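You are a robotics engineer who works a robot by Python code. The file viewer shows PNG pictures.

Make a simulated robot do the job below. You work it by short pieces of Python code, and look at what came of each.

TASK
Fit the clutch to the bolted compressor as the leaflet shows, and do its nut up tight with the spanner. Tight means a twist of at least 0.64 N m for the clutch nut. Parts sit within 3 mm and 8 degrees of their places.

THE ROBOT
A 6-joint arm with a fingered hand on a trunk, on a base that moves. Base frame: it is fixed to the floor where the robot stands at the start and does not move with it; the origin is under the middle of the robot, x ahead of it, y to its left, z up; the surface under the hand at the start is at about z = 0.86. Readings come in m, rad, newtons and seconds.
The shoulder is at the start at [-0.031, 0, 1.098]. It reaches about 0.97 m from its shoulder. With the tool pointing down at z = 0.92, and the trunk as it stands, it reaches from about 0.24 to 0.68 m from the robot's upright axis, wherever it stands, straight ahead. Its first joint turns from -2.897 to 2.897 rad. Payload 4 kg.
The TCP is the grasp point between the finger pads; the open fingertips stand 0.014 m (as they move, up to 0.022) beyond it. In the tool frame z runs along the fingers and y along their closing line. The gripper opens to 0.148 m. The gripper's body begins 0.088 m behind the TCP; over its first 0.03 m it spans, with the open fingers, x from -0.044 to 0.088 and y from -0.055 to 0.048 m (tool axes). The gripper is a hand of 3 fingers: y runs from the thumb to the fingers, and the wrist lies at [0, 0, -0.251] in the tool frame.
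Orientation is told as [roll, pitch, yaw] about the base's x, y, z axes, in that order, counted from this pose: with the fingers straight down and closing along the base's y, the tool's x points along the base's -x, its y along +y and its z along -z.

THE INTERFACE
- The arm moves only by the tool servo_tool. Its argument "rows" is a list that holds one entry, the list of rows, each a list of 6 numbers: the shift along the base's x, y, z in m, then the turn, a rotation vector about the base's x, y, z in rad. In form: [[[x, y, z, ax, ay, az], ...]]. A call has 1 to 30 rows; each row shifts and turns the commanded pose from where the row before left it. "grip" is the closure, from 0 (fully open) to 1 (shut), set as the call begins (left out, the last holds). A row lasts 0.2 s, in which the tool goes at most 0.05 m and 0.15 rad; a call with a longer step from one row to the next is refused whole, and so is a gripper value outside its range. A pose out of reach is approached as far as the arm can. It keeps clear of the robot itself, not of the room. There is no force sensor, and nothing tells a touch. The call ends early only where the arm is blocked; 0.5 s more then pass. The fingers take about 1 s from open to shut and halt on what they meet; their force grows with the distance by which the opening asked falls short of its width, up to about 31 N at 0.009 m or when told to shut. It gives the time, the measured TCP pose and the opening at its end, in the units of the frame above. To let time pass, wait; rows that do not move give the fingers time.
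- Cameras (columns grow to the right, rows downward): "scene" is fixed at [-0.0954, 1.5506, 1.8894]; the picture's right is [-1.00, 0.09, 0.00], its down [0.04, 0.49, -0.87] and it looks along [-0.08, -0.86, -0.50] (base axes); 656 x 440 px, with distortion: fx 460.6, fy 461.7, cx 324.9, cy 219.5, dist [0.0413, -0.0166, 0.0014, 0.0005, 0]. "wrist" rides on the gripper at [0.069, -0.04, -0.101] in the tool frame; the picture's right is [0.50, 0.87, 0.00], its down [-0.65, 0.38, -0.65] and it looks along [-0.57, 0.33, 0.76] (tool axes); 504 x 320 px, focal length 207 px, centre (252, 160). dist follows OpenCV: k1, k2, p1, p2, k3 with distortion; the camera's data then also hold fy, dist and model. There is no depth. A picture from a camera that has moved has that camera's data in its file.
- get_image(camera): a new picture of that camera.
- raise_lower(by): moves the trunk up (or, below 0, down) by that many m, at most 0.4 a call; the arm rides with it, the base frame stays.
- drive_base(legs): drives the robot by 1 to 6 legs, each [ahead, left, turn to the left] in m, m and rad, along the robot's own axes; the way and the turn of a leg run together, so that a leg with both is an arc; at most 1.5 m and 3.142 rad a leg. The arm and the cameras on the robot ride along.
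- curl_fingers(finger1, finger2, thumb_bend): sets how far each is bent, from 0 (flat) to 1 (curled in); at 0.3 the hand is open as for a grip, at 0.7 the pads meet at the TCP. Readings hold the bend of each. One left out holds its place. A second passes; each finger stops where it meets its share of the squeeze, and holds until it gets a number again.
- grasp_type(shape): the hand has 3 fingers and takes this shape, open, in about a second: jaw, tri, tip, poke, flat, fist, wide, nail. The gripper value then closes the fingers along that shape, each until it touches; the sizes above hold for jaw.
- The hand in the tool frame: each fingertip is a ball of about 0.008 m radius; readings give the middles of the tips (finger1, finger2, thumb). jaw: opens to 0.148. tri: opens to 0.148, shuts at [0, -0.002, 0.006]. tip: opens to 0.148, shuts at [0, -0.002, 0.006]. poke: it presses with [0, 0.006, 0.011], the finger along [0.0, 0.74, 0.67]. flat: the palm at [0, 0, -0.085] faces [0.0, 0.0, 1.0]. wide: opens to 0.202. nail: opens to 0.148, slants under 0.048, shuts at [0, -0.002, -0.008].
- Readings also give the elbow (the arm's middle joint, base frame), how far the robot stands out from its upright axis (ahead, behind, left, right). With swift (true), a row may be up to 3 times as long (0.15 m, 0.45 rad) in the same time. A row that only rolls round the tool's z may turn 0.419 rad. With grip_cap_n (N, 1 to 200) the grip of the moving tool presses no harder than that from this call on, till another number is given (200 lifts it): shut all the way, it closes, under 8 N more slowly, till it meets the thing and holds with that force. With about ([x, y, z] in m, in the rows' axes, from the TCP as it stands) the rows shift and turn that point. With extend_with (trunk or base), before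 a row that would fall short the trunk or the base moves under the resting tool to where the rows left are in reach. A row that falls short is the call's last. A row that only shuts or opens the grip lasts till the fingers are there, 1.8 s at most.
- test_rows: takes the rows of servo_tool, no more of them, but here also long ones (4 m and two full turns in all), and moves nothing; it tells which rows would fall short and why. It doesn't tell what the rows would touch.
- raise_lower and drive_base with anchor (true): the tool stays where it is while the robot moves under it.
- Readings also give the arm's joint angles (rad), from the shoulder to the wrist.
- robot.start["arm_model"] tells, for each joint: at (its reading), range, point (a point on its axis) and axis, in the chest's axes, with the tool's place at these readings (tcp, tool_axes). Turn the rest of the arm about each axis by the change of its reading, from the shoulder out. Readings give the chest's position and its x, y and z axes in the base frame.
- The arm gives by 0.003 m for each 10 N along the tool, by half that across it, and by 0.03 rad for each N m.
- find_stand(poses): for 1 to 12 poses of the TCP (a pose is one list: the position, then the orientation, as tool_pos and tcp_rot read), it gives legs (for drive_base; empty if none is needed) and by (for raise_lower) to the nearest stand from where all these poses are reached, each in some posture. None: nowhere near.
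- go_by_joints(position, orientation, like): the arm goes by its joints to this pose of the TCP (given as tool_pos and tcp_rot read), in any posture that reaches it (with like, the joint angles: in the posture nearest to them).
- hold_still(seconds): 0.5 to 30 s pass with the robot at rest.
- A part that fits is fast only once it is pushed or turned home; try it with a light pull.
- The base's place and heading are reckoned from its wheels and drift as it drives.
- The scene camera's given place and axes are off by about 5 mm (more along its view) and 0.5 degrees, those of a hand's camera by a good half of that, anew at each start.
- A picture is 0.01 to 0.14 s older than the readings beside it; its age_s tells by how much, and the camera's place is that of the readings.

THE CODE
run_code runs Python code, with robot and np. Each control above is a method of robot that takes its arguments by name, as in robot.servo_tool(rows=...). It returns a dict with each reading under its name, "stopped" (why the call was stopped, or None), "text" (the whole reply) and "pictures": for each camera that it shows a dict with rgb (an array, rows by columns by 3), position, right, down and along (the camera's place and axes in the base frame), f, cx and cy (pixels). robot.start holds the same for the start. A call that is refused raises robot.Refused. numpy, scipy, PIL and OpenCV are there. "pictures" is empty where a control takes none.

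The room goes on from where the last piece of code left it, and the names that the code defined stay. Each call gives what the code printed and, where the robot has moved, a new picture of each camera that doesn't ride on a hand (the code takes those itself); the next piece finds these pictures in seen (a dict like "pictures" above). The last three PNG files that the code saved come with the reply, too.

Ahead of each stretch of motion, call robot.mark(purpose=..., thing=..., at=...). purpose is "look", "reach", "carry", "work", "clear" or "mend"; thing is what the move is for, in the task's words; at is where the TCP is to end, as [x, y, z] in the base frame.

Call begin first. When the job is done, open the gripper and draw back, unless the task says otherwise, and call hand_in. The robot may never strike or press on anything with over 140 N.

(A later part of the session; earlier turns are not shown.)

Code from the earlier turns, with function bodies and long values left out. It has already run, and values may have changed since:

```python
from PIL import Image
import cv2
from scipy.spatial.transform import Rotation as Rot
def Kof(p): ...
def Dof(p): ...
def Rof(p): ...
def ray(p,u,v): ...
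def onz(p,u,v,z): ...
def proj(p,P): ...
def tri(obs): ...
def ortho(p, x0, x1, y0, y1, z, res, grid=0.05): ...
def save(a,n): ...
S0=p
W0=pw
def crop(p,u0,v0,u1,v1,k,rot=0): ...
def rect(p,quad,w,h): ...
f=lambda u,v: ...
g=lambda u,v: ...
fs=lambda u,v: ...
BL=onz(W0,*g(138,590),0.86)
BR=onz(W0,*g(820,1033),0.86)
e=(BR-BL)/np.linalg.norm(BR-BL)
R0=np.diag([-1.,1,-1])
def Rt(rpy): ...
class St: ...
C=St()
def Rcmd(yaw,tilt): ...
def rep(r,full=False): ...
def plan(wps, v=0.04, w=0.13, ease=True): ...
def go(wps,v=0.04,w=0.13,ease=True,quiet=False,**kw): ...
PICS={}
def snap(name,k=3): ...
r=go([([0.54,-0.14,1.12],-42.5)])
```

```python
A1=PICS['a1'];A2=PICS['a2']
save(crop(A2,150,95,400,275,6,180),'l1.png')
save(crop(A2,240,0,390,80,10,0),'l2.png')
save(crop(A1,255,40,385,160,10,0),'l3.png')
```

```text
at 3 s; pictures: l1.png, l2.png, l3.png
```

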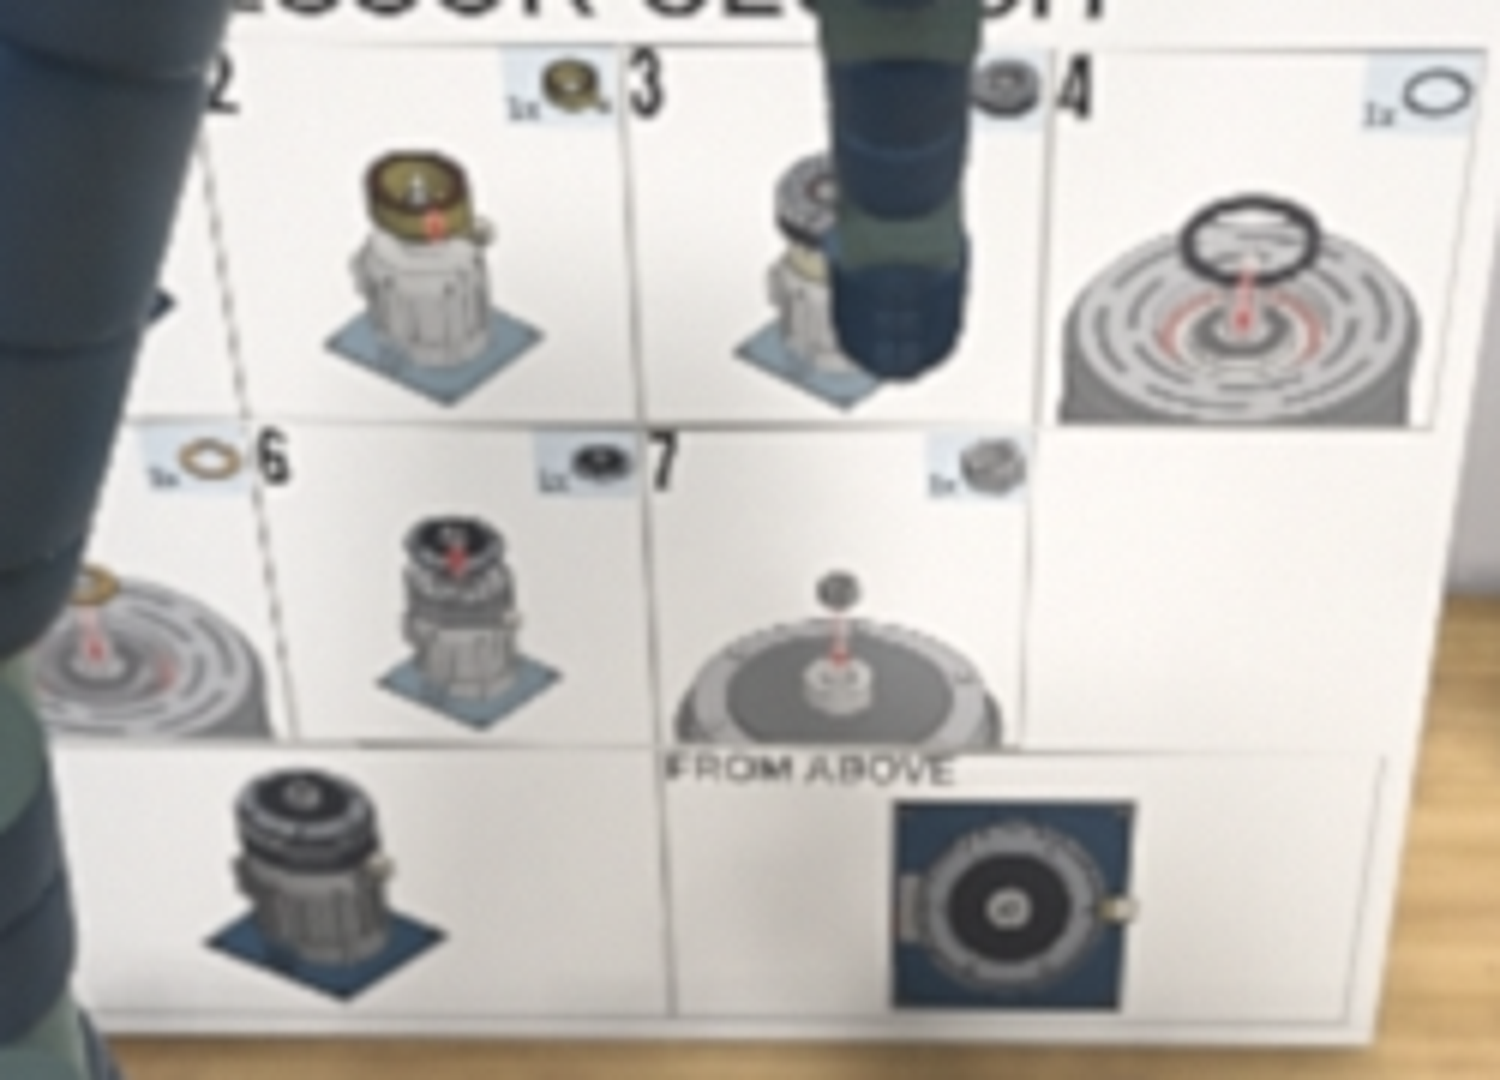

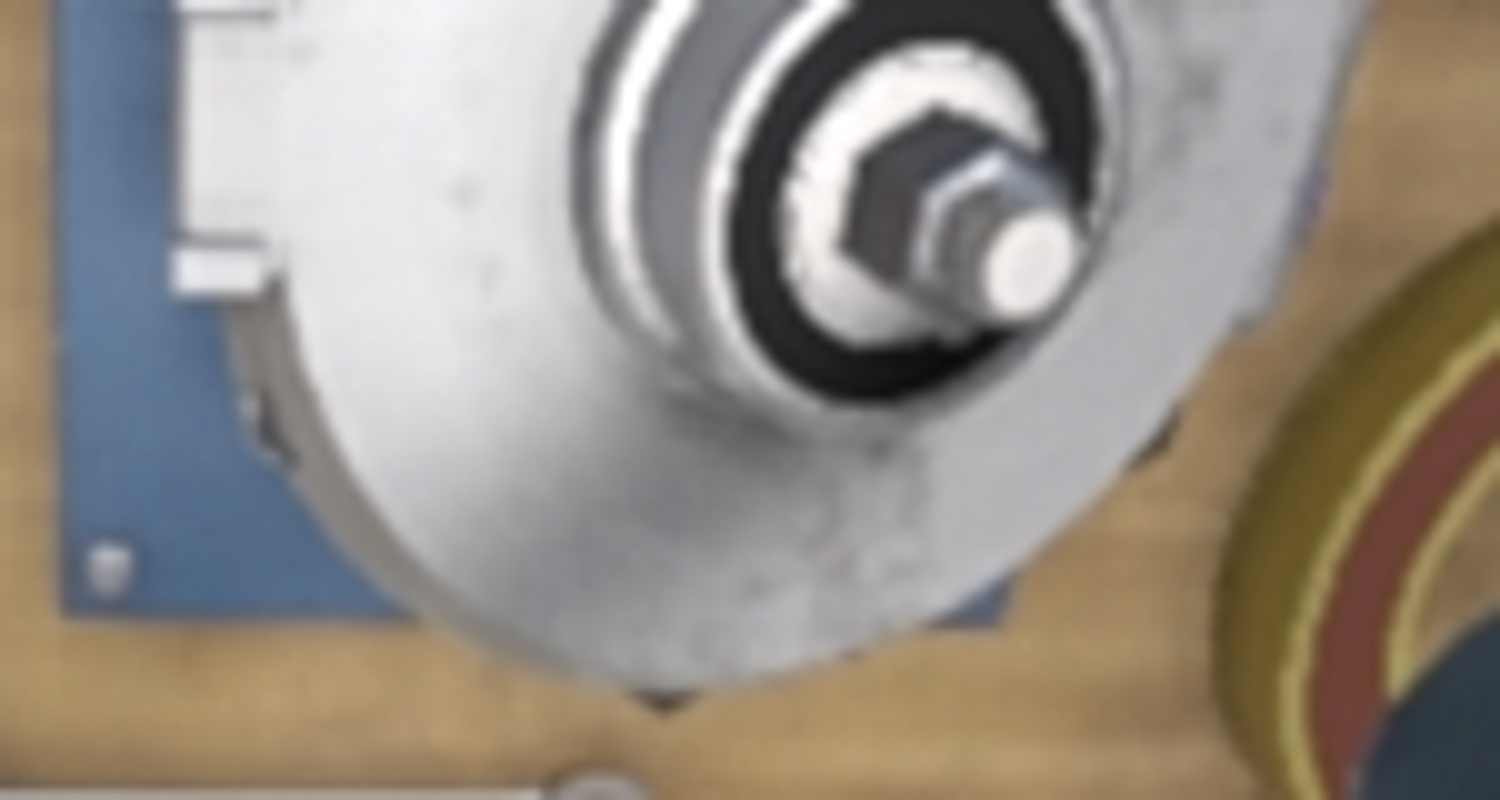

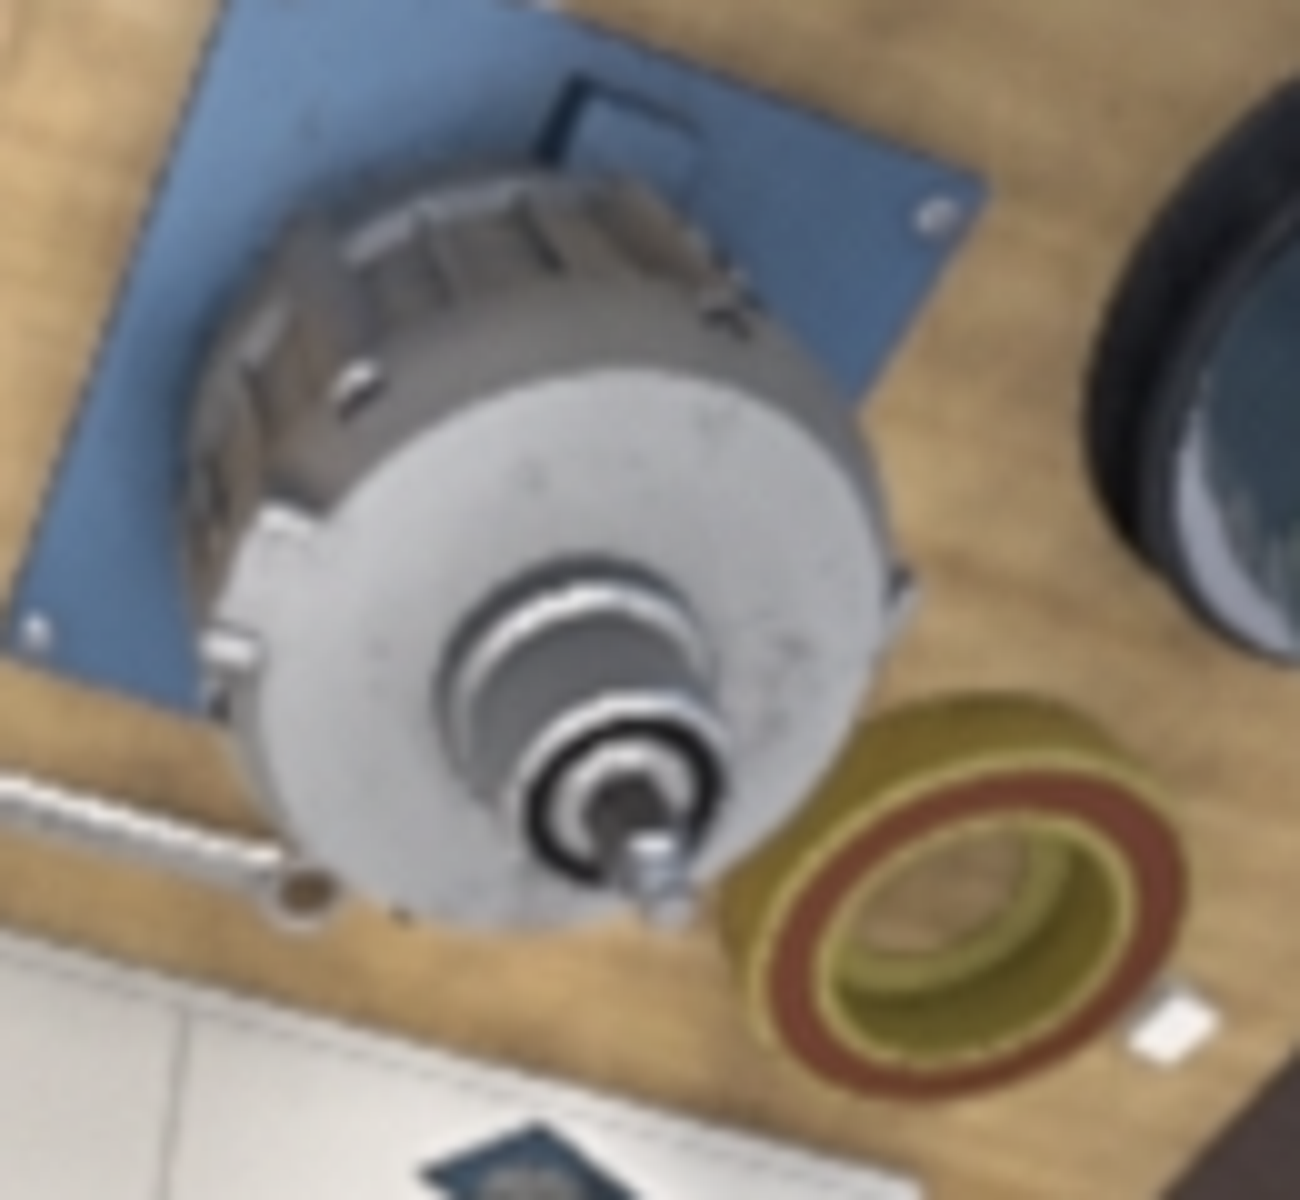

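```python
robot.mark(purpose='reach',thing='clutch coil',at=[0.593,0.066,0.882])
r=go([([0.565,-0.04,1.10],-33)]); snap('a3')
r=go([([0.590,0.055,1.06],-24),([0.593,0.066,0.98],-22.3)],grip=0.2); snap('a4')
print(r['text'])
```

```text
t 4.6 pos [ 0.5642 -0.0405  1.1008] err mm [-0.8 -0.5  0.8] yaw -33.0 rot err [ 0.    -0.001  0.003] w 0.1479 bend [0.3, 0.3, 0.3] stop None
t 6.5 pos [0.5921 0.0663 0.98  ] err mm [-0.9  0.3  0. ] yaw -22.3 rot err [-0.003 -0.002 -0.004] w 0.1171 bend [0.38, 0.38, 0.39] stop None
t: 6.5
tool_pos: [0.5921, 0.0663, 0.98]
tcp_rot: [-0.002, -0.003, -0.393]
width: 0.1171
shape: jaw
bend: [0.38, 0.38, 0.39]
fingertips: [[0.0582, 0.0332, 0.006], [-0.0587, 0.0328, 0.0069], [-0.0003, -0.0664, 0.0066]]
joint angles: [-0.113, 0.639, 0.0, 1.189, -0.024, 1.159, -1.054]
elbow: [0.2646, 0.0296, 1.3336]
joints allow a turn about the tool's z of: [4.014, -1.92]
trunk travel left (down, up): [-0.25, 0.067]
robot x, y, heading: [0.0013, 0.001, -0.002]
stands out: [0.675, 0.293, 0.351, 0.26]
chest position: [-0.059, -0.0001, 1.1032]
chest axes: [[0.988, 0.0, -0.1542], [0.0, 1.0, 0.0], [0.1542, 0.0, 0.988]]
at 6 s; pictures: scene, a3.png, a4.png
```

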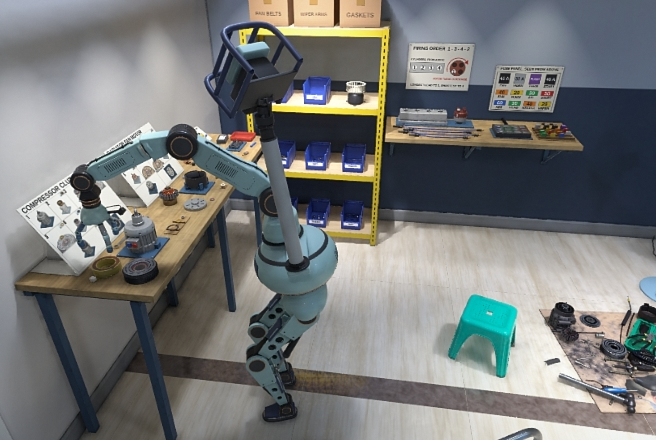

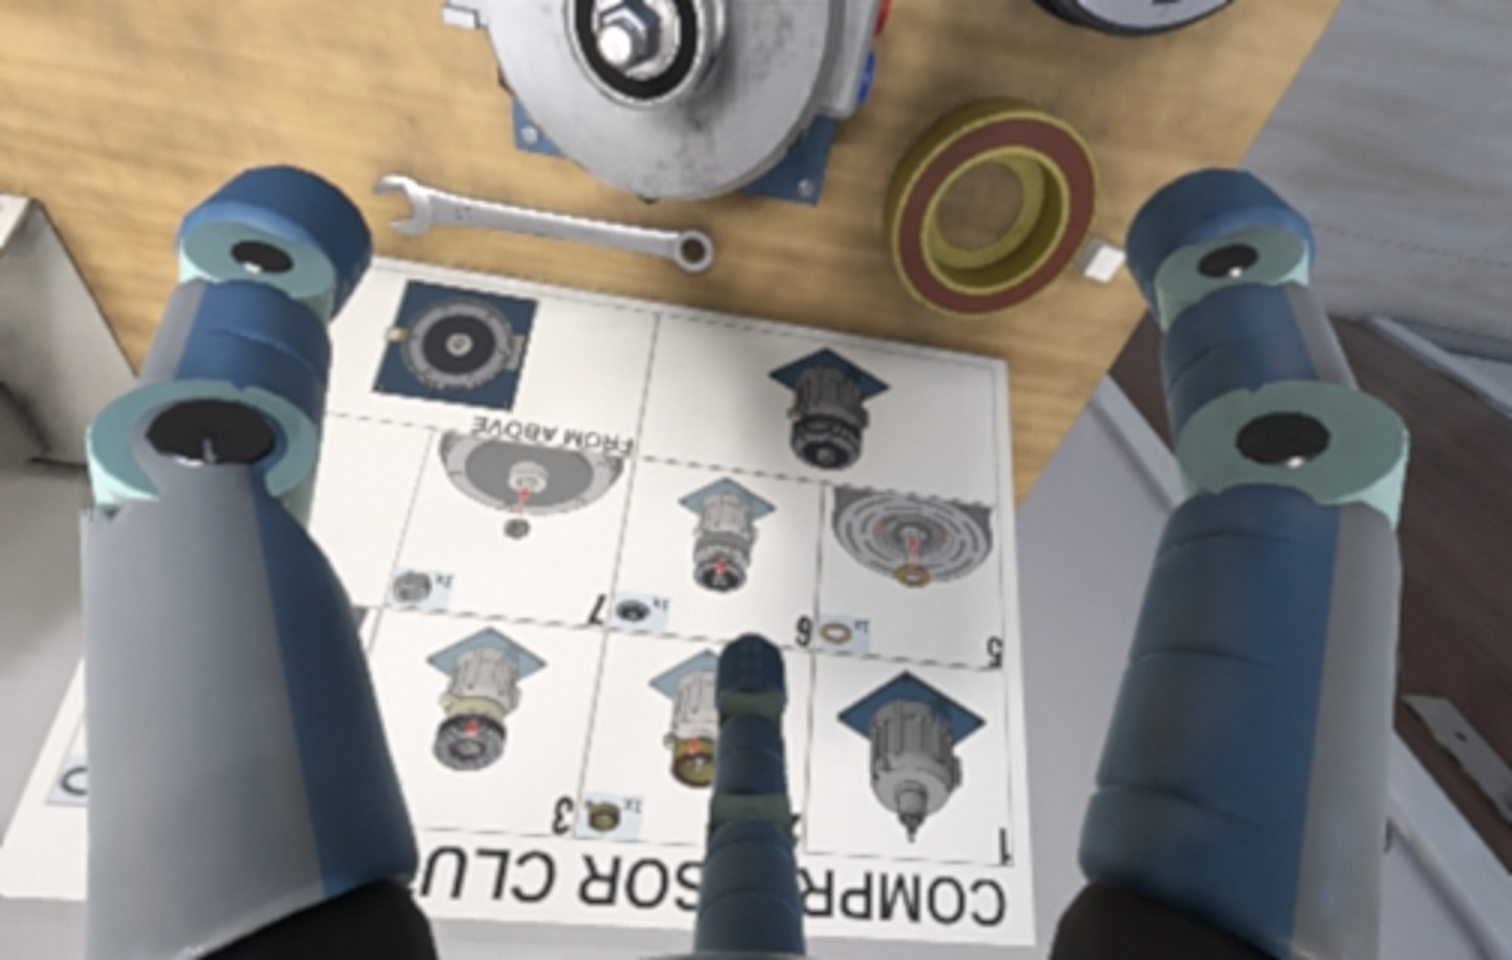

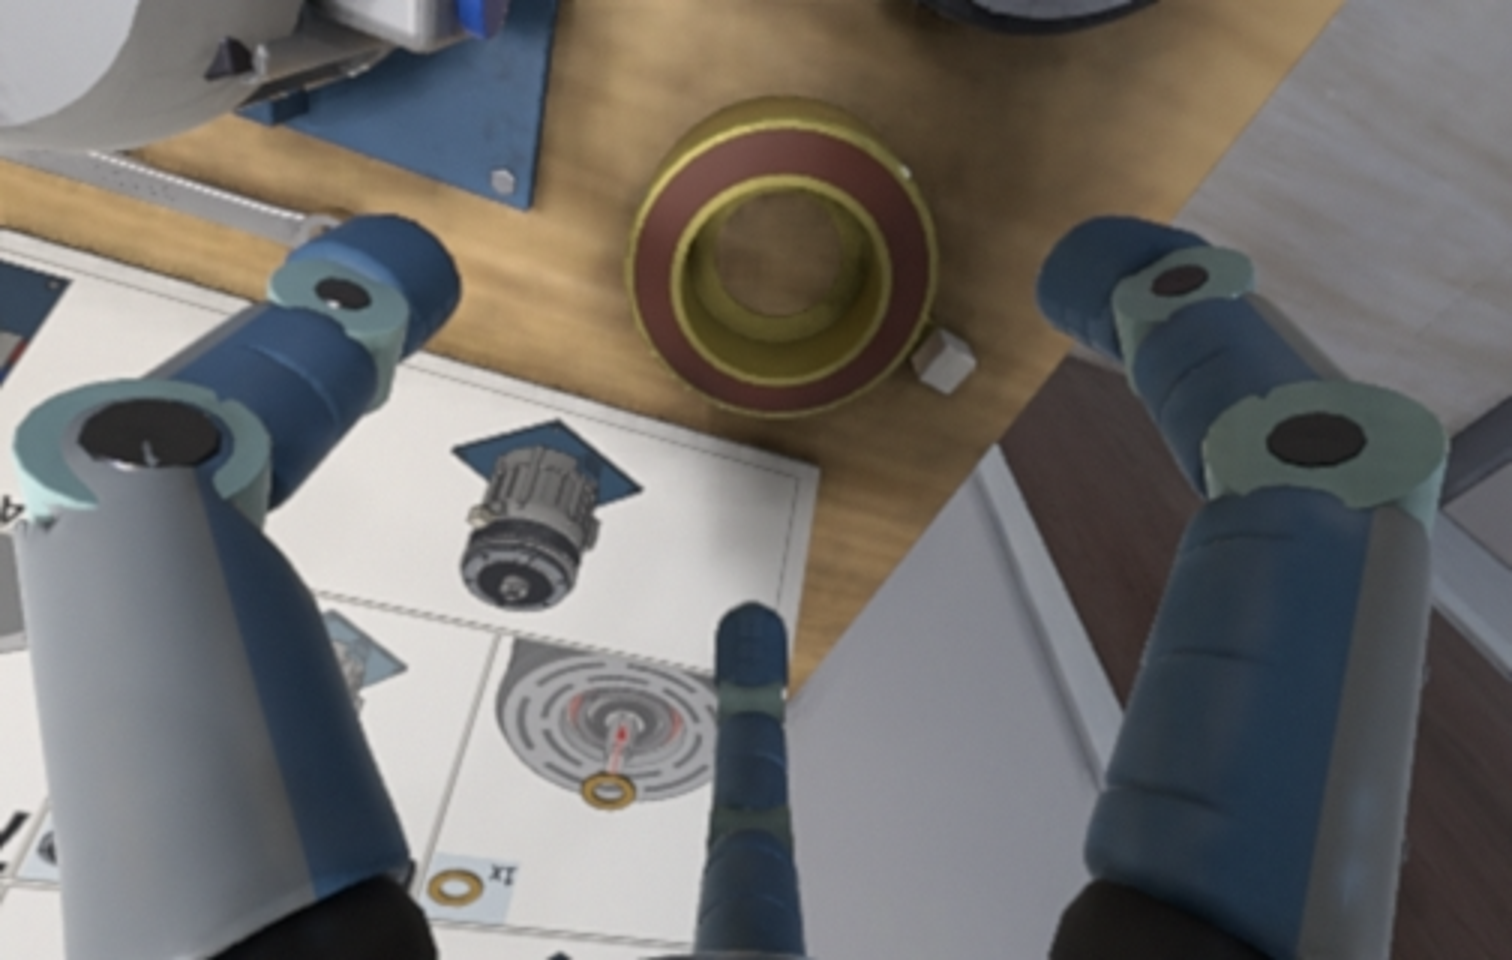

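```python
from scipy.optimize import least_squares
from scipy import ndimage as ndi
CAL=np.zeros(6)
def cam(p,cal=None,dp=None):
    cal=CAL if cal is None else cal
    R=Rof(p); U,_,Vt=np.linalg.svd(R); R=U@Vt
    pos=np.array(p['position'])+R.T@cal[:3]; R=Rot.from_rotvec(cal[3:]).as_matrix().T@R
    if dp is None: dp=p.get('dp')
    if dp is not None:
        T=np.array(p['rd']['tool_pos']); Q=Rot.from_rotvec(dp[3:]).as_matrix()
        pos=T+Q@(pos-T)+dp[:3]; R=R@Q.T
    q=dict(p); q['position']=pos;q['right'],q['down'],q['along']=R; return q
def fingermask(p):
    im=p['rgb'].astype(int); hsv=cv2.cvtColor(p['rgb'],cv2.COLOR_RGB2HSV)
    m=np.zeros((320,504),np.uint8)
    cv2.fillPoly(m,[np.array([[0,320],[0,120],[50,90],[55,50],[125,50],[158,85],[150,135],[115,175],[150,320]]),np.array([[345,320],[355,230],[380,170],[340,100],[370,50],[440,50],[450,115],[490,125],[480,320]]),np.array([[228,320],[235,195],[266,195],[274,320]])],1)
    return m>0
def planeview(p,O,ex,ey,nx,ny,res):
    X,Y=np.meshgrid(np.arange(nx)*res,np.arange(ny)*res)
    P=O+X[...,None]*ex+Y[...,None]*ey
    c=cam(p); uv=proj(c,P.reshape(-1,3)).reshape(ny,nx,2).astype(np.float32)
    front=((P-c['position'])@c['along'])>0.02
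    g=cv2.cvtColor(p['rgb'],cv2.COLOR_RGB2GRAY).astype(np.float32)
    o=cv2.remap(g,uv[...,0],uv[...,1],cv2.INTER_CUBIC)
    m=cv2.remap((~p.get('mask',fingermask(p))).astype(np.uint8),uv[...,0],uv[...,1],cv2.INTER_NEAREST,borderValue=0)>0
    return o,m&front,uv
def match_plane(names,O,ex,ey,nx,ny,res,half=16,srch=8,step=16,thr=0.85,sig=1.2):
    V={n:planeview(PICS[n],O,ex,ey,nx,ny,res) for n in names}
    F={n:(ndi.gaussian_filter(V[n][0],sig)-ndi.gaussian_filter(V[n][0],6)) for n in names}
    tr=[]
    for y in range(half+srch,ny-half-srch,step):
        for x in range(half+srch,nx-half-srch,step):
            ok=[n for n in names if V[n][1][y-half-3:y+half+4,x-half-3:x+half+4].all()]
            if len(ok)<2: continue
            sc=[np.linalg.norm(V[n][2][y+1,x]-V[n][2][y,x])*np.linalg.norm(V[n][2][y,x+1]-V[n][2][y,x]) for n in ok]
            ref=ok[int(np.argsort(sc)[len(sc)//2])]
            T=F[ref][y-half:y+half+1,x-half:x+half+1]
            gy,gx=np.gradient(T); ev=np.linalg.eigvalsh([[np.mean(gx*gx),np.mean(gx*gy)],[np.mean(gx*gy),np.mean(gy*gy)]])
            if ev[0]<0.12*ev[1] or ev[0]<0.03: continue
            t={ref:V[ref][2][y,x].astype(float)}
            for n in ok:
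                if n==ref: continue
                M=cv2.matchTemplate(F[n][y-half-srch:y+half+srch+1,x-half-srch:x+half+srch+1],T,cv2.TM_CCOEFF_NORMED)
                j,i=np.unravel_index(M.argmax(),M.shape)
                if M[j,i]<thr or min(i,j)==0 or max(i,j)==2*srch: continue
                g=np.array([M[j,i+1]-M[j,i-1],M[j+1,i]-M[j-1,i]])/2
                hxy=(M[j+1,i+1]-M[j+1,i-1]-M[j-1,i+1]+M[j-1,i-1])/4
                H=np.array([[M[j,i+1]-2*M[j,i]+M[j,i-1],hxy],[hxy,M[j+1,i]-2*M[j,i]+M[j-1,i]]])
                d=-np.linalg.solve(H,g)
                if np.abs(d).max()>1: continue
                xx=x+i-srch+d[0];yy=y+j-srch+d[1]
                t[n]=np.array([ndi.map_coordinates(V[n][2][...,k],[[yy],[xx]],order=1)[0] for k in(0,1)],float)
            if len(t)>=2: tr.append(t)
    return tr
def BA(tracks,names,cal0=None,sp=0.0003,sr=0.0015,spx=0.25,verbose=True):
    cal0=CAL.copy() if cal0 is None else cal0
    n=len(names); nt=len(tracks)
    UV=np.zeros((n,nt,2));M=np.zeros((n,nt),bool)
    for j,t in enumerate(tracks):
        for i,nm in enumerate(names):
            if nm in t: UV[i,j]=t[nm];M[i,j]=True
    keep=M.sum(0)>=2; UV=UV[:,keep];M=M[:,keep];nt=M.shape[1]
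    def resid(x,ret=False):
        cs=[cam(PICS[nm],x[:6],x[6+6*i:12+6*i]) for i,nm in enumerate(names)]
        D=[];
        for i,c in enumerate(cs):
            d=np.c_[(UV[i]-[252,160])/207,np.ones(nt)]@Rof(c); D.append(d/np.linalg.norm(d,axis=1)[:,None])
        w=M.astype(float)
        for it in range(2):
            A=np.zeros((nt,3,3));b=np.zeros((nt,3))
            for i,c in enumerate(cs):
                Mx=(np.eye(3)-D[i][:,:,None]*D[i][:,None,:])*w[i][:,None,None];A+=Mx;b+=Mx@c['position']
            X=np.linalg.solve(A+1e-12*np.eye(3),b[...,None])[...,0]
            w=np.array([M[i]/np.sum((X-c['position'])**2,1) for i,c in enumerate(cs)])
        E=np.array([proj(c,X)-UV[i] for i,c in enumerate(cs)])
        if ret: return X,E,M
        e=E[M]/spx; nr=np.linalg.norm(e,axis=1); e=e*np.sqrt(4*np.log1p((nr/2)**2)/np.maximum(nr**2,1e-12))[:,None]
        pr=np.r_[x[:3]/0.003,x[3:6]/0.006,(x[6:].reshape(-1,6)/([sp]*3+[sr]*3)).ravel()]
        return np.r_[e.ravel()*0.6,pr]
    x0=np.r_[cal0,np.zeros(6*n)]
    s=least_squares(resid,x0,x_scale=0.001,max_nfev=30)
    cov=np.linalg.inv(s.jac.T@s.jac); X,E,M=resid(s.x,True)
    if verbose:
        print('cal mm/mrad',s.x[:6]*1000,'+-',np.sqrt(np.diag(cov))[:6]*1000,'med err',np.median(np.linalg.norm(E[M],axis=1)))
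        for i,nm in enumerate(names): print(nm,M[i].sum(),np.round(s.x[6+6*i:12+6*i]*1000,2))
    return s.x,X,E,M
names=['w0','a1','a2','a3','a4']
ex=np.array([1.,0,0]);ey=np.array([0,1.,0])
TT=match_plane(names,np.array([0.3,-0.5,0.86]),ex,ey,500,750,0.001,thr=0.8)
TL=np.array([0.8259,0.0766,1.1383]); up=(TL-BL);up-=e*(up@e);up/=np.linalg.norm(up)
TLf=match_plane(names,BL+np.array([-0.004,0,0])-0.02*e,e,up,470,320,0.001,srch=10)
print(len(TT),len(TLf))
x,X,E,M=BA(TT+TLf,names)
print(np.percentile(X[:len(TT),2],[10,25,50,75,90]))
```

```text
250 295
cal mm/mrad [ 1.5833  0.6385  0.3584 -6.6377  3.9165 -3.2591] +- [1.3085 2.1756 2.4017 1.7361 1.5802 2.505 ] med err 0.06218661495103387
w0 415 [-0.03  0.03 -0.03  0.38  0.37  0.98]
a1 487 [-0.01 -0.    0.24  0.26 -1.29  0.29]
a2 273 [ 0.11  0.34  0.08  1.4  -0.3   0.5 ]
a3 209 [-0.11 -0.62 -0.41 -2.43  1.36 -2.1 ]
a4 46 [ 0.05  0.25  0.12  0.46 -0.4   0.61]
[0.865  0.8658 0.8679 0.8776 0.8886]
at 6 s; pictures: none, as the robot has not moved
```

```python
CAL=x[:6].copy()
for i,nm in enumerate(names): PICS[nm]['dp']=x[6+6*i:12+6*i].copy()
def circ(c,r,th,n=None):
    P=np.c_[r*np.cos(th),r*np.sin(th),0*th]
    if n is not None: P=Rot.from_rotvec([n[0],n[1],0]).apply(P)
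    return P+np.array(c)
def chan(p,ch):
    a=p['rgb'].astype(np.float32)
    return {'g':a.mean(2),'rg':a[...,0]-a[...,1],'yb':(a[...,0]+a[...,1])/2-a[...,2],'G':a[...,1],'B':a[...,2],'R':a[...,0]}[ch]
def edges(p,c,r,sign,ch='g',win=3,arc=(0,360),n=90,minq=3,usemask=True,tilt=None):
    cm=cam(p); th=np.radians(np.linspace(arc[0],arc[1],n,endpoint=False))
    uv=proj(cm,circ(c,r,th,tilt)); t=proj(cm,circ(c,r,th+0.01,tilt))-uv; nr=np.c_[t[:,1],-t[:,0]]; nr/=np.linalg.norm(nr,axis=1)[:,None]
    o=proj(cm,circ(c,r*1.05,th,tilt))-uv; nr*=np.sign((nr*o).sum(1))[:,None]
    g=ndi.gaussian_filter(chan(p,ch),0.5); s=np.arange(-win,win+.01,0.1); out=[]
    fm=p.get('mask',fingermask(p))
    for a,b in zip(uv,nr):
        if not(2<a[0]<501 and 1.5<a[1]<317): continue
        if usemask and fm[int(a[1]),int(a[0])]: continue
        q=a+s[:,None]*b; v=ndi.map_coordinates(g,[q[:,1],q[:,0]],order=3,mode='nearest')
        d=np.gradient(v,0.1); d=np.abs(d) if sign==0 else d*sign
        k=d.argmax()
        if 0<k<len(s)-1 and d[k]>minq: out.append(q[k])
    return np.array(out).reshape(-1,2)
def cres(cm,pts,c,r,tilt=None):
    # pixel distance of points from the projected circle
    nrm=np.array([0,0,1.]) if tilt is None else Rot.from_rotvec([tilt[0],tilt[1],0]).apply([0,0,1.])
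    def f(q):
        d=np.c_[(q-[252,160])/207,np.ones(len(q))]@Rof(cm); t=((np.array(c)-cm['position'])@nrm)/(d@nrm)
        return np.linalg.norm(cm['position']+d*t[:,None]-c,axis=1)-r
    f0=f(pts); g=np.hypot(f(pts+[.1,0])-f0,f(pts+[0,.1])-f0)/.1
    return f0/g
def fitc(nms,c,r,sign,ch='g',win=3,arcs={},fixz=False,fixr=False,it=3,minq=3,usemask=True,verbose=True):
    c=np.array(c,float)
    for k in range(it):
        Ed={n:edges(PICS[n],c,r,sign,ch,win if k==0 else min(win,1.8),arcs.get(n,(0,360)),minq=minq,usemask=usemask) for n in nms}
        Ed={n:v for n,v in Ed.items() if len(v)>3}; cs={n:cam(PICS[n]) for n in Ed}
        z0,r0=c[2],r
        fun=lambda x:np.concatenate([cres(cs[n],Ed[n],x[:3],x[3]) for n in Ed]+[[(x[2]-z0)*(1e6 if fixz else 1),(x[3]-r0)*(1e6 if fixr else 1)]])
        s=least_squares(fun,np.r_[c,r],loss='cauchy',f_scale=0.3,x_scale=0.001); c=s.x[:3];r=s.x[3]
    if verbose: print('c',c,'r %.4f'%r,{n:(len(Ed[n]),round(float(np.median(np.abs(cres(cs[n],Ed[n],c,r)))),2)) for n in Ed})
    return c,r,Ed
def overlay(p,circles=(),pts=(),box=None,k=6,lines=()):
    cm=cam(p)
    if box is None: box=(0,0,504,320)
    box=[int(b) for b in box]
    o=np.ascontiguousarray(crop(p,*box,k)); th=np.linspace(0,2*np.pi,60,endpoint=False)
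    cols=[(255,0,0),(0,255,0),(0,200,255),(255,0,255),(255,160,0)]
    T=lambda P:((proj(cm,P)+.5-box[:2])*k-.5)
    for i,cc in enumerate(circles):
        for q in T(circ(cc[0],cc[1],th,cc[2] if len(cc)>2 else None)): cv2.circle(o,(int(round(q[0])),int(round(q[1]))),1,cols[i%5],-1)
    for P in pts:
        q=T(P)[0]; cv2.drawMarker(o,(int(round(q[0])),int(round(q[1]))),(255,0,0),cv2.MARKER_CROSS,10,1)
    for i,L in enumerate(lines): cv2.polylines(o,[np.round(T(L)).astype(np.int32)],False,cols[i%5],1)
    return o
def top(nm,c,half,res=None,grid=0.01):
    res=res or half/300
    return ortho(cam(PICS[nm]),c[0]-half,c[0]+half,c[1]-half,c[1]+half,c[2],res,grid)
co=fitc(['a1','a3','a4'],[0.5933,0.0664,0.894],0.0425,-1,'rg',win=5)
ci=fitc(['a1','a3','a4'],co[0],0.031,1,'rg',win=4)
U=lambda u,v,k=3:(u/k-.5,v/k-.5)
cA={n:cam(PICS[n]) for n in PICS}
print('shaft tip',tri([(cA['a2'],240+1032/10-.5,262/10-.5),(cA['a3'],*U(617,47)),(cA['a1'],255+662/10-.5,40+893/10-.5)]))
save(np.hstack([top('a4',co[0],0.09,grid=0.02),top('a3',co[0],0.09,grid=0.02)]),'o1.png')
```

```text
c [0.5971 0.076  0.896 ] r 0.0453 {'a1': (53, 0.11), 'a3': (69, 0.2), 'a4': (87, 0.22)}
c [0.5981 0.0763 0.8947] r 0.0352 {'a1': (56, 0.1), 'a3': (86, 0.21), 'a4': (90, 0.28)}
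shaft tip (array([ 0.5032, -0.0635,  1.0422]), [array([-1.67, -0.05]), array([ 0.89, -0.83]), array([0.28, 0.6 ])])
at 6 s; pictures: o1.png
```

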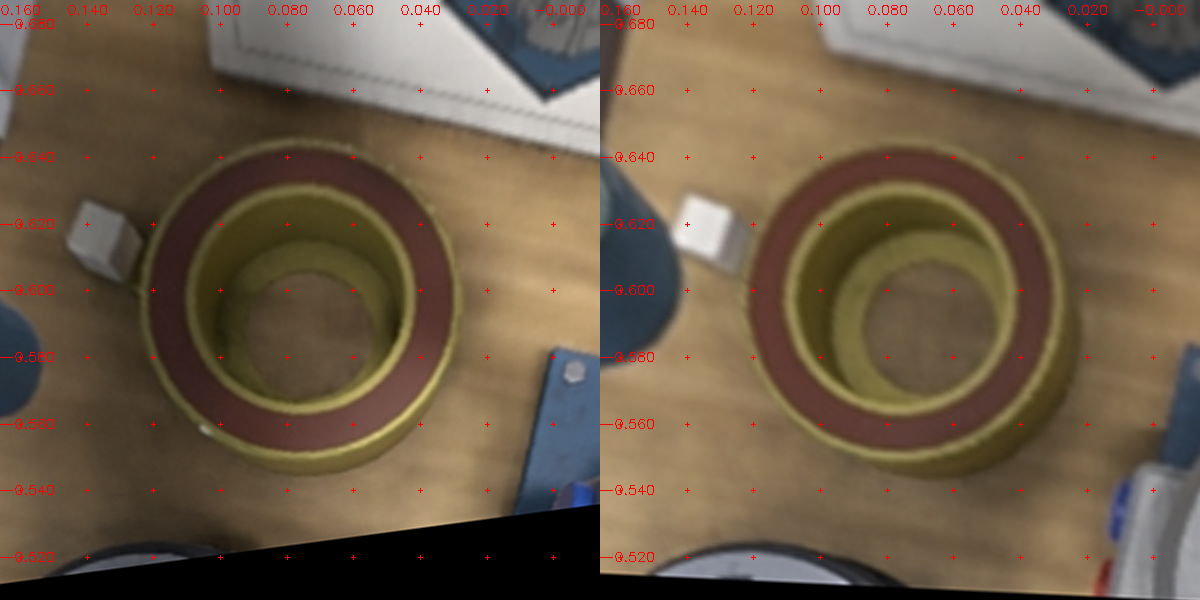

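```python
P,er=tri([(cA['a4'],*U(947,366)),(cA['a3'],*U(1104,262)),(cA['a1'],255+1173/10-.5,40+1027/10-.5),(cA['a2'],*U(1326,194))]);print(P,er)
d=P-(co[0]+ci[0])/2;print(np.degrees(np.arctan2(d[1],d[0])),np.hypot(*d[:2]))
hole=fitc(['a1','a3','a4'],[0.5975,0.076,0.868],0.022,1,'yb',win=3,minq=1.5,arcs={'a1':(-90,90),'a3':(-60,120),'a4':(-120,150)})
face=fitc(['a1','a2','a3'],[0.503,-0.0635,0.98],0.057,-1,'B',win=6)
seal_o=fitc(['a1','a2','a3'],[0.503,-0.0635,1.015],0.0145,1,'g',win=4)
seal_i=fitc(['a1','a2','a3'],seal_o[0],0.0105,-1,'g',win=2.5)
cs=[face[:2],seal_o[:2],seal_i[:2],hole[:2]]
save(overlay(PICS['a1'],cs,box=(255,40,385,160),k=9),'o1.png')
save(overlay(PICS['a3'],cs,box=(140,0,380,110),k=6),'o2.png')
save(overlay(PICS['a2'],cs,box=(240,0,390,80),k=10),'o3.png')
```

```text
[0.6229 0.1415 0.8839] [array([-0.11,  0.26]), array([ 0.19, -0.14]), array([0.14, 0.06]), array([-0.44, -0.03])]
68.83864428838534 0.07006250592427808
c [0.5975 0.0758 0.8688] r 0.0220 {'a1': (71, 0.2), 'a3': (90, 0.1), 'a4': (90, 0.21)}
c [ 0.5052 -0.0624  0.9722] r 0.0512 {'a1': (80, 0.11), 'a2': (40, 0.78), 'a3': (33, 0.41)}
c [ 0.5028 -0.0636  1.016 ] r 0.0149 {'a1': (87, 0.27), 'a2': (63, 0.23), 'a3': (54, 0.1)}
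c [ 0.5027 -0.0637  1.0159] r 0.0105 {'a1': (85, 0.1), 'a2': (78, 0.15), 'a3': (57, 0.2)}
at 6 s; pictures: o1.png, o2.png, o3.png
```

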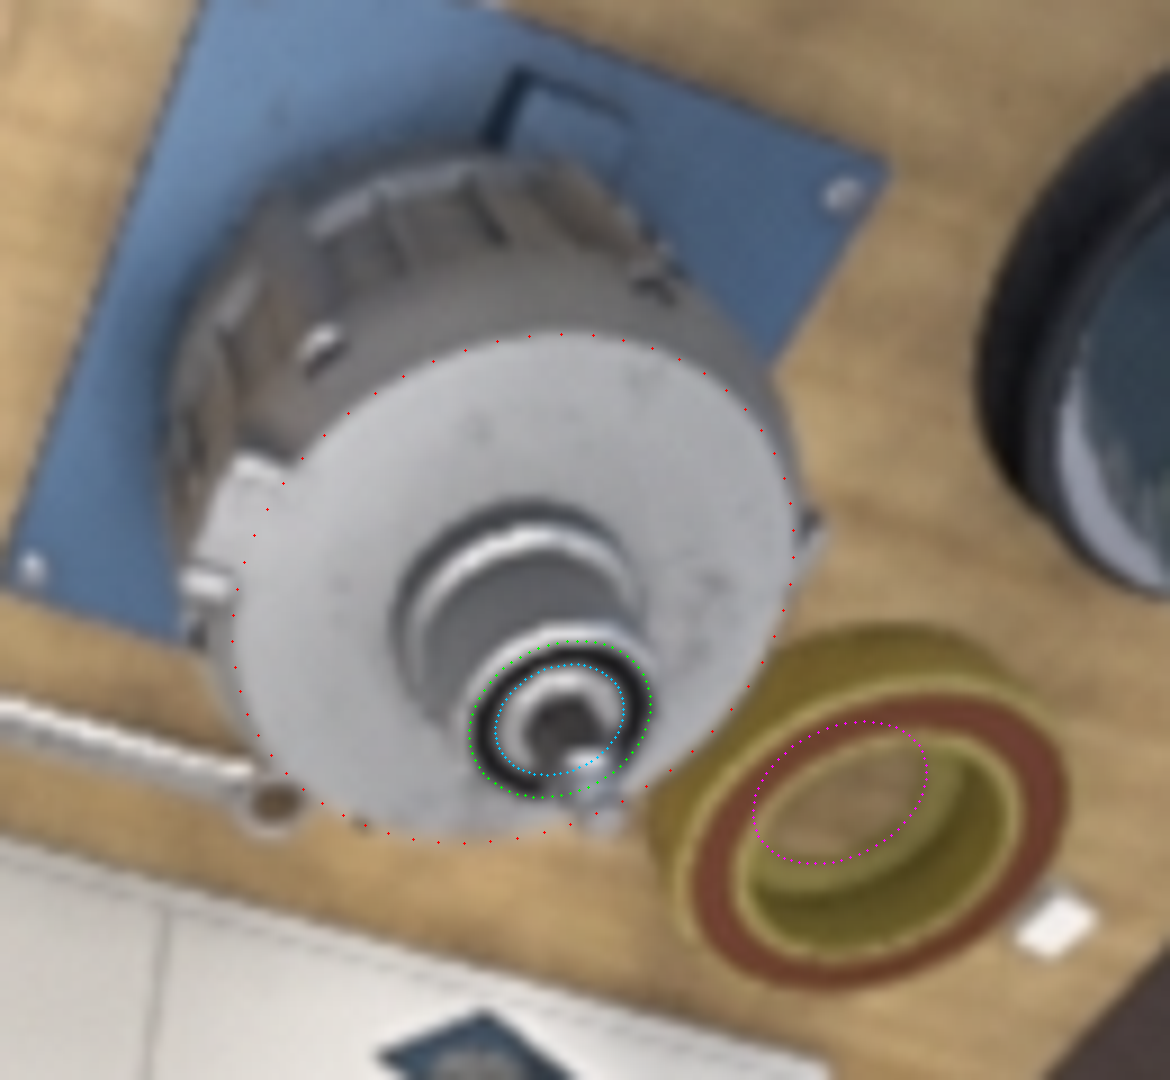

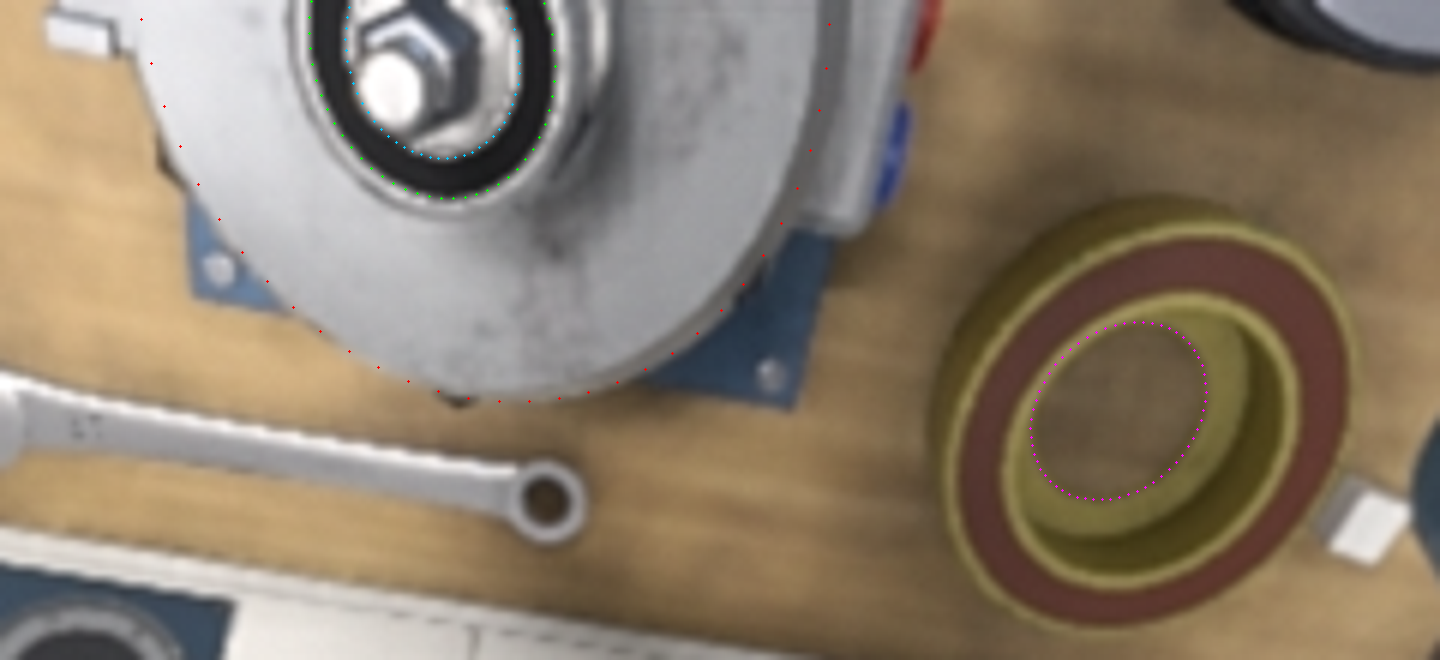

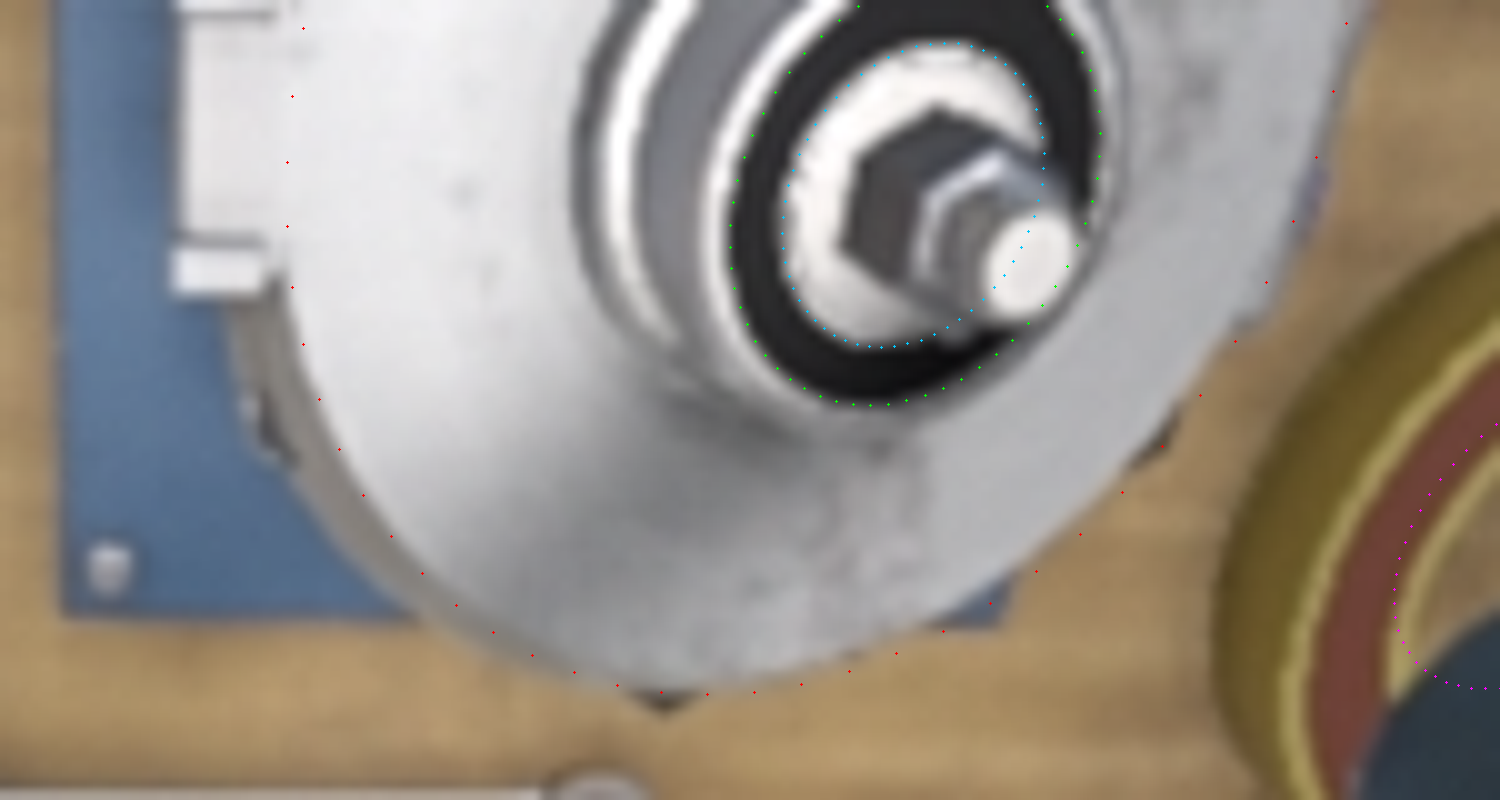

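```python
face=fitc(['a1','a2','a3'],[0.5028,-0.0636,0.978],0.05,-1,'B',win=2)
robot.mark(purpose='reach',thing='clutch coil',at=[0.5978,0.076,0.887])
r=go([([0.598,0.076,0.93],-21.2),([0.598,0.076,0.887],-21.2)],v=0.03); snap('a5')
def grip(g,**kw):
    r=robot.servo_tool(rows=[[[0,0,0,0,0,0]]],grip=g,**kw); rep(r); print(r['fingertips']); return r
def intool(nm,P):
    rd=PICS[nm]['rd']; return Rt(rd['tcp_rot']).T@(np.array(P)-rd['tool_pos'])
c5=fitc(['a5'],[0.5975,0.076,0.8955],0.0453,-1,'rg',win=5,fixr=True,usemask=False)
print(intool('a5',c5[0]))
```

```text
c [ 0.5027 -0.0638  0.9766] r 0.0503 {'a1': (82, 0.11), 'a2': (48, 0.2), 'a3': (42, 0.2)}
t 8.0 pos [0.5975 0.0756 0.8868] err mm [-0.5 -0.4 -0.2] yaw -21.2 rot err [-0.004 -0.001  0.   ] w 0.1171 bend [0.38, 0.38, 0.39] stop None
c [0.5953 0.0758 0.8969] r 0.0453 {'a5': (75, 0.21)}
[ 0.0021 -0.0007 -0.0101]
at 8 s; pictures: scene, a5.png
```

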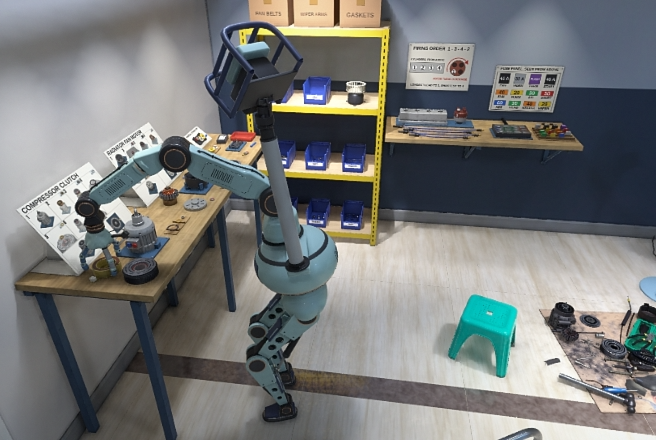

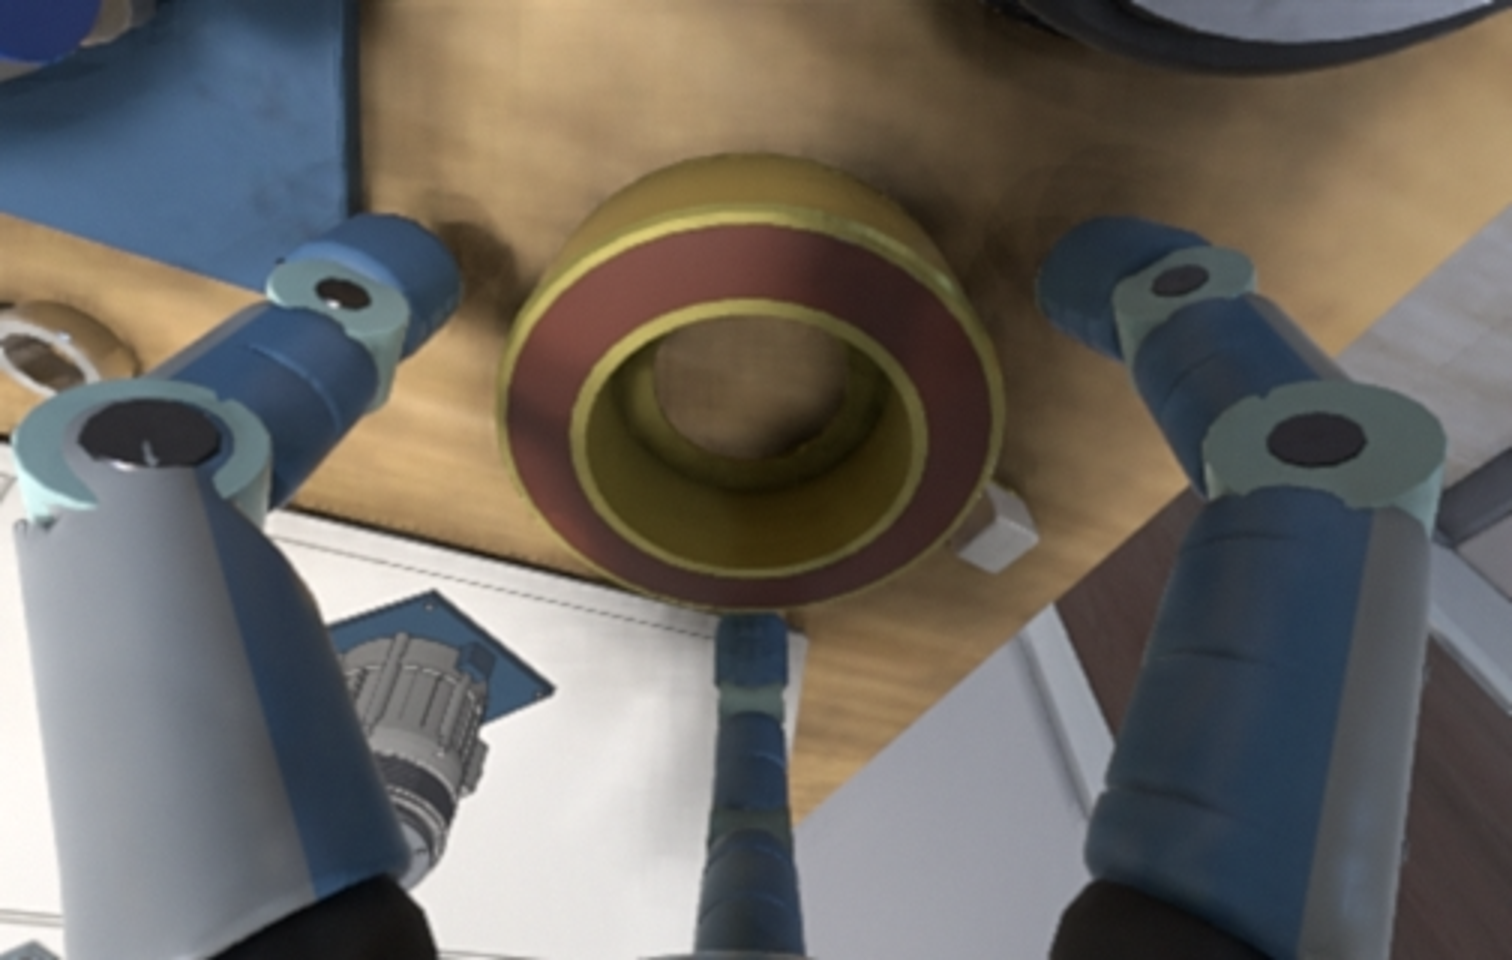

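```python
r=grip(1.0); snap('a6')
c6=fitc(['a6'],c5[0],0.0453,-1,'rg',win=5,fixr=True,usemask=False)
print(intool('a6',c6[0]))
ft=np.array(r['fingertips'])
def cc3(ft):
    A=2*(ft[1:,:2]-ft[0,:2]);b=(ft[1:,:2]**2).sum(1)-(ft[0,:2]**2).sum();c=np.linalg.solve(A,b);return c,np.linalg.norm(ft[0,:2]-c)
print(cc3(ft))
```

```text
t 9.9 pos [0.5962 0.0762 0.8866] err mm [-1.8  0.2 -0.4] yaw -21.2 rot err [-0.004 -0.001  0.   ] w 0.0875 bend [0.46, 0.47, 0.46] stop None
[[0.0448, 0.0264, 0.0057], [-0.0456, 0.0264, 0.0062], [0.0001, -0.0524, 0.0057]]
c [0.5953 0.0762 0.8965] r 0.0453 {'a6': (73, 0.27)}
[ 0.0008 -0.0004 -0.0099]
(array([-0.0004, -0.    ]), np.float64(0.05236425266132915))
at 10 s; pictures: scene, a6.png
```

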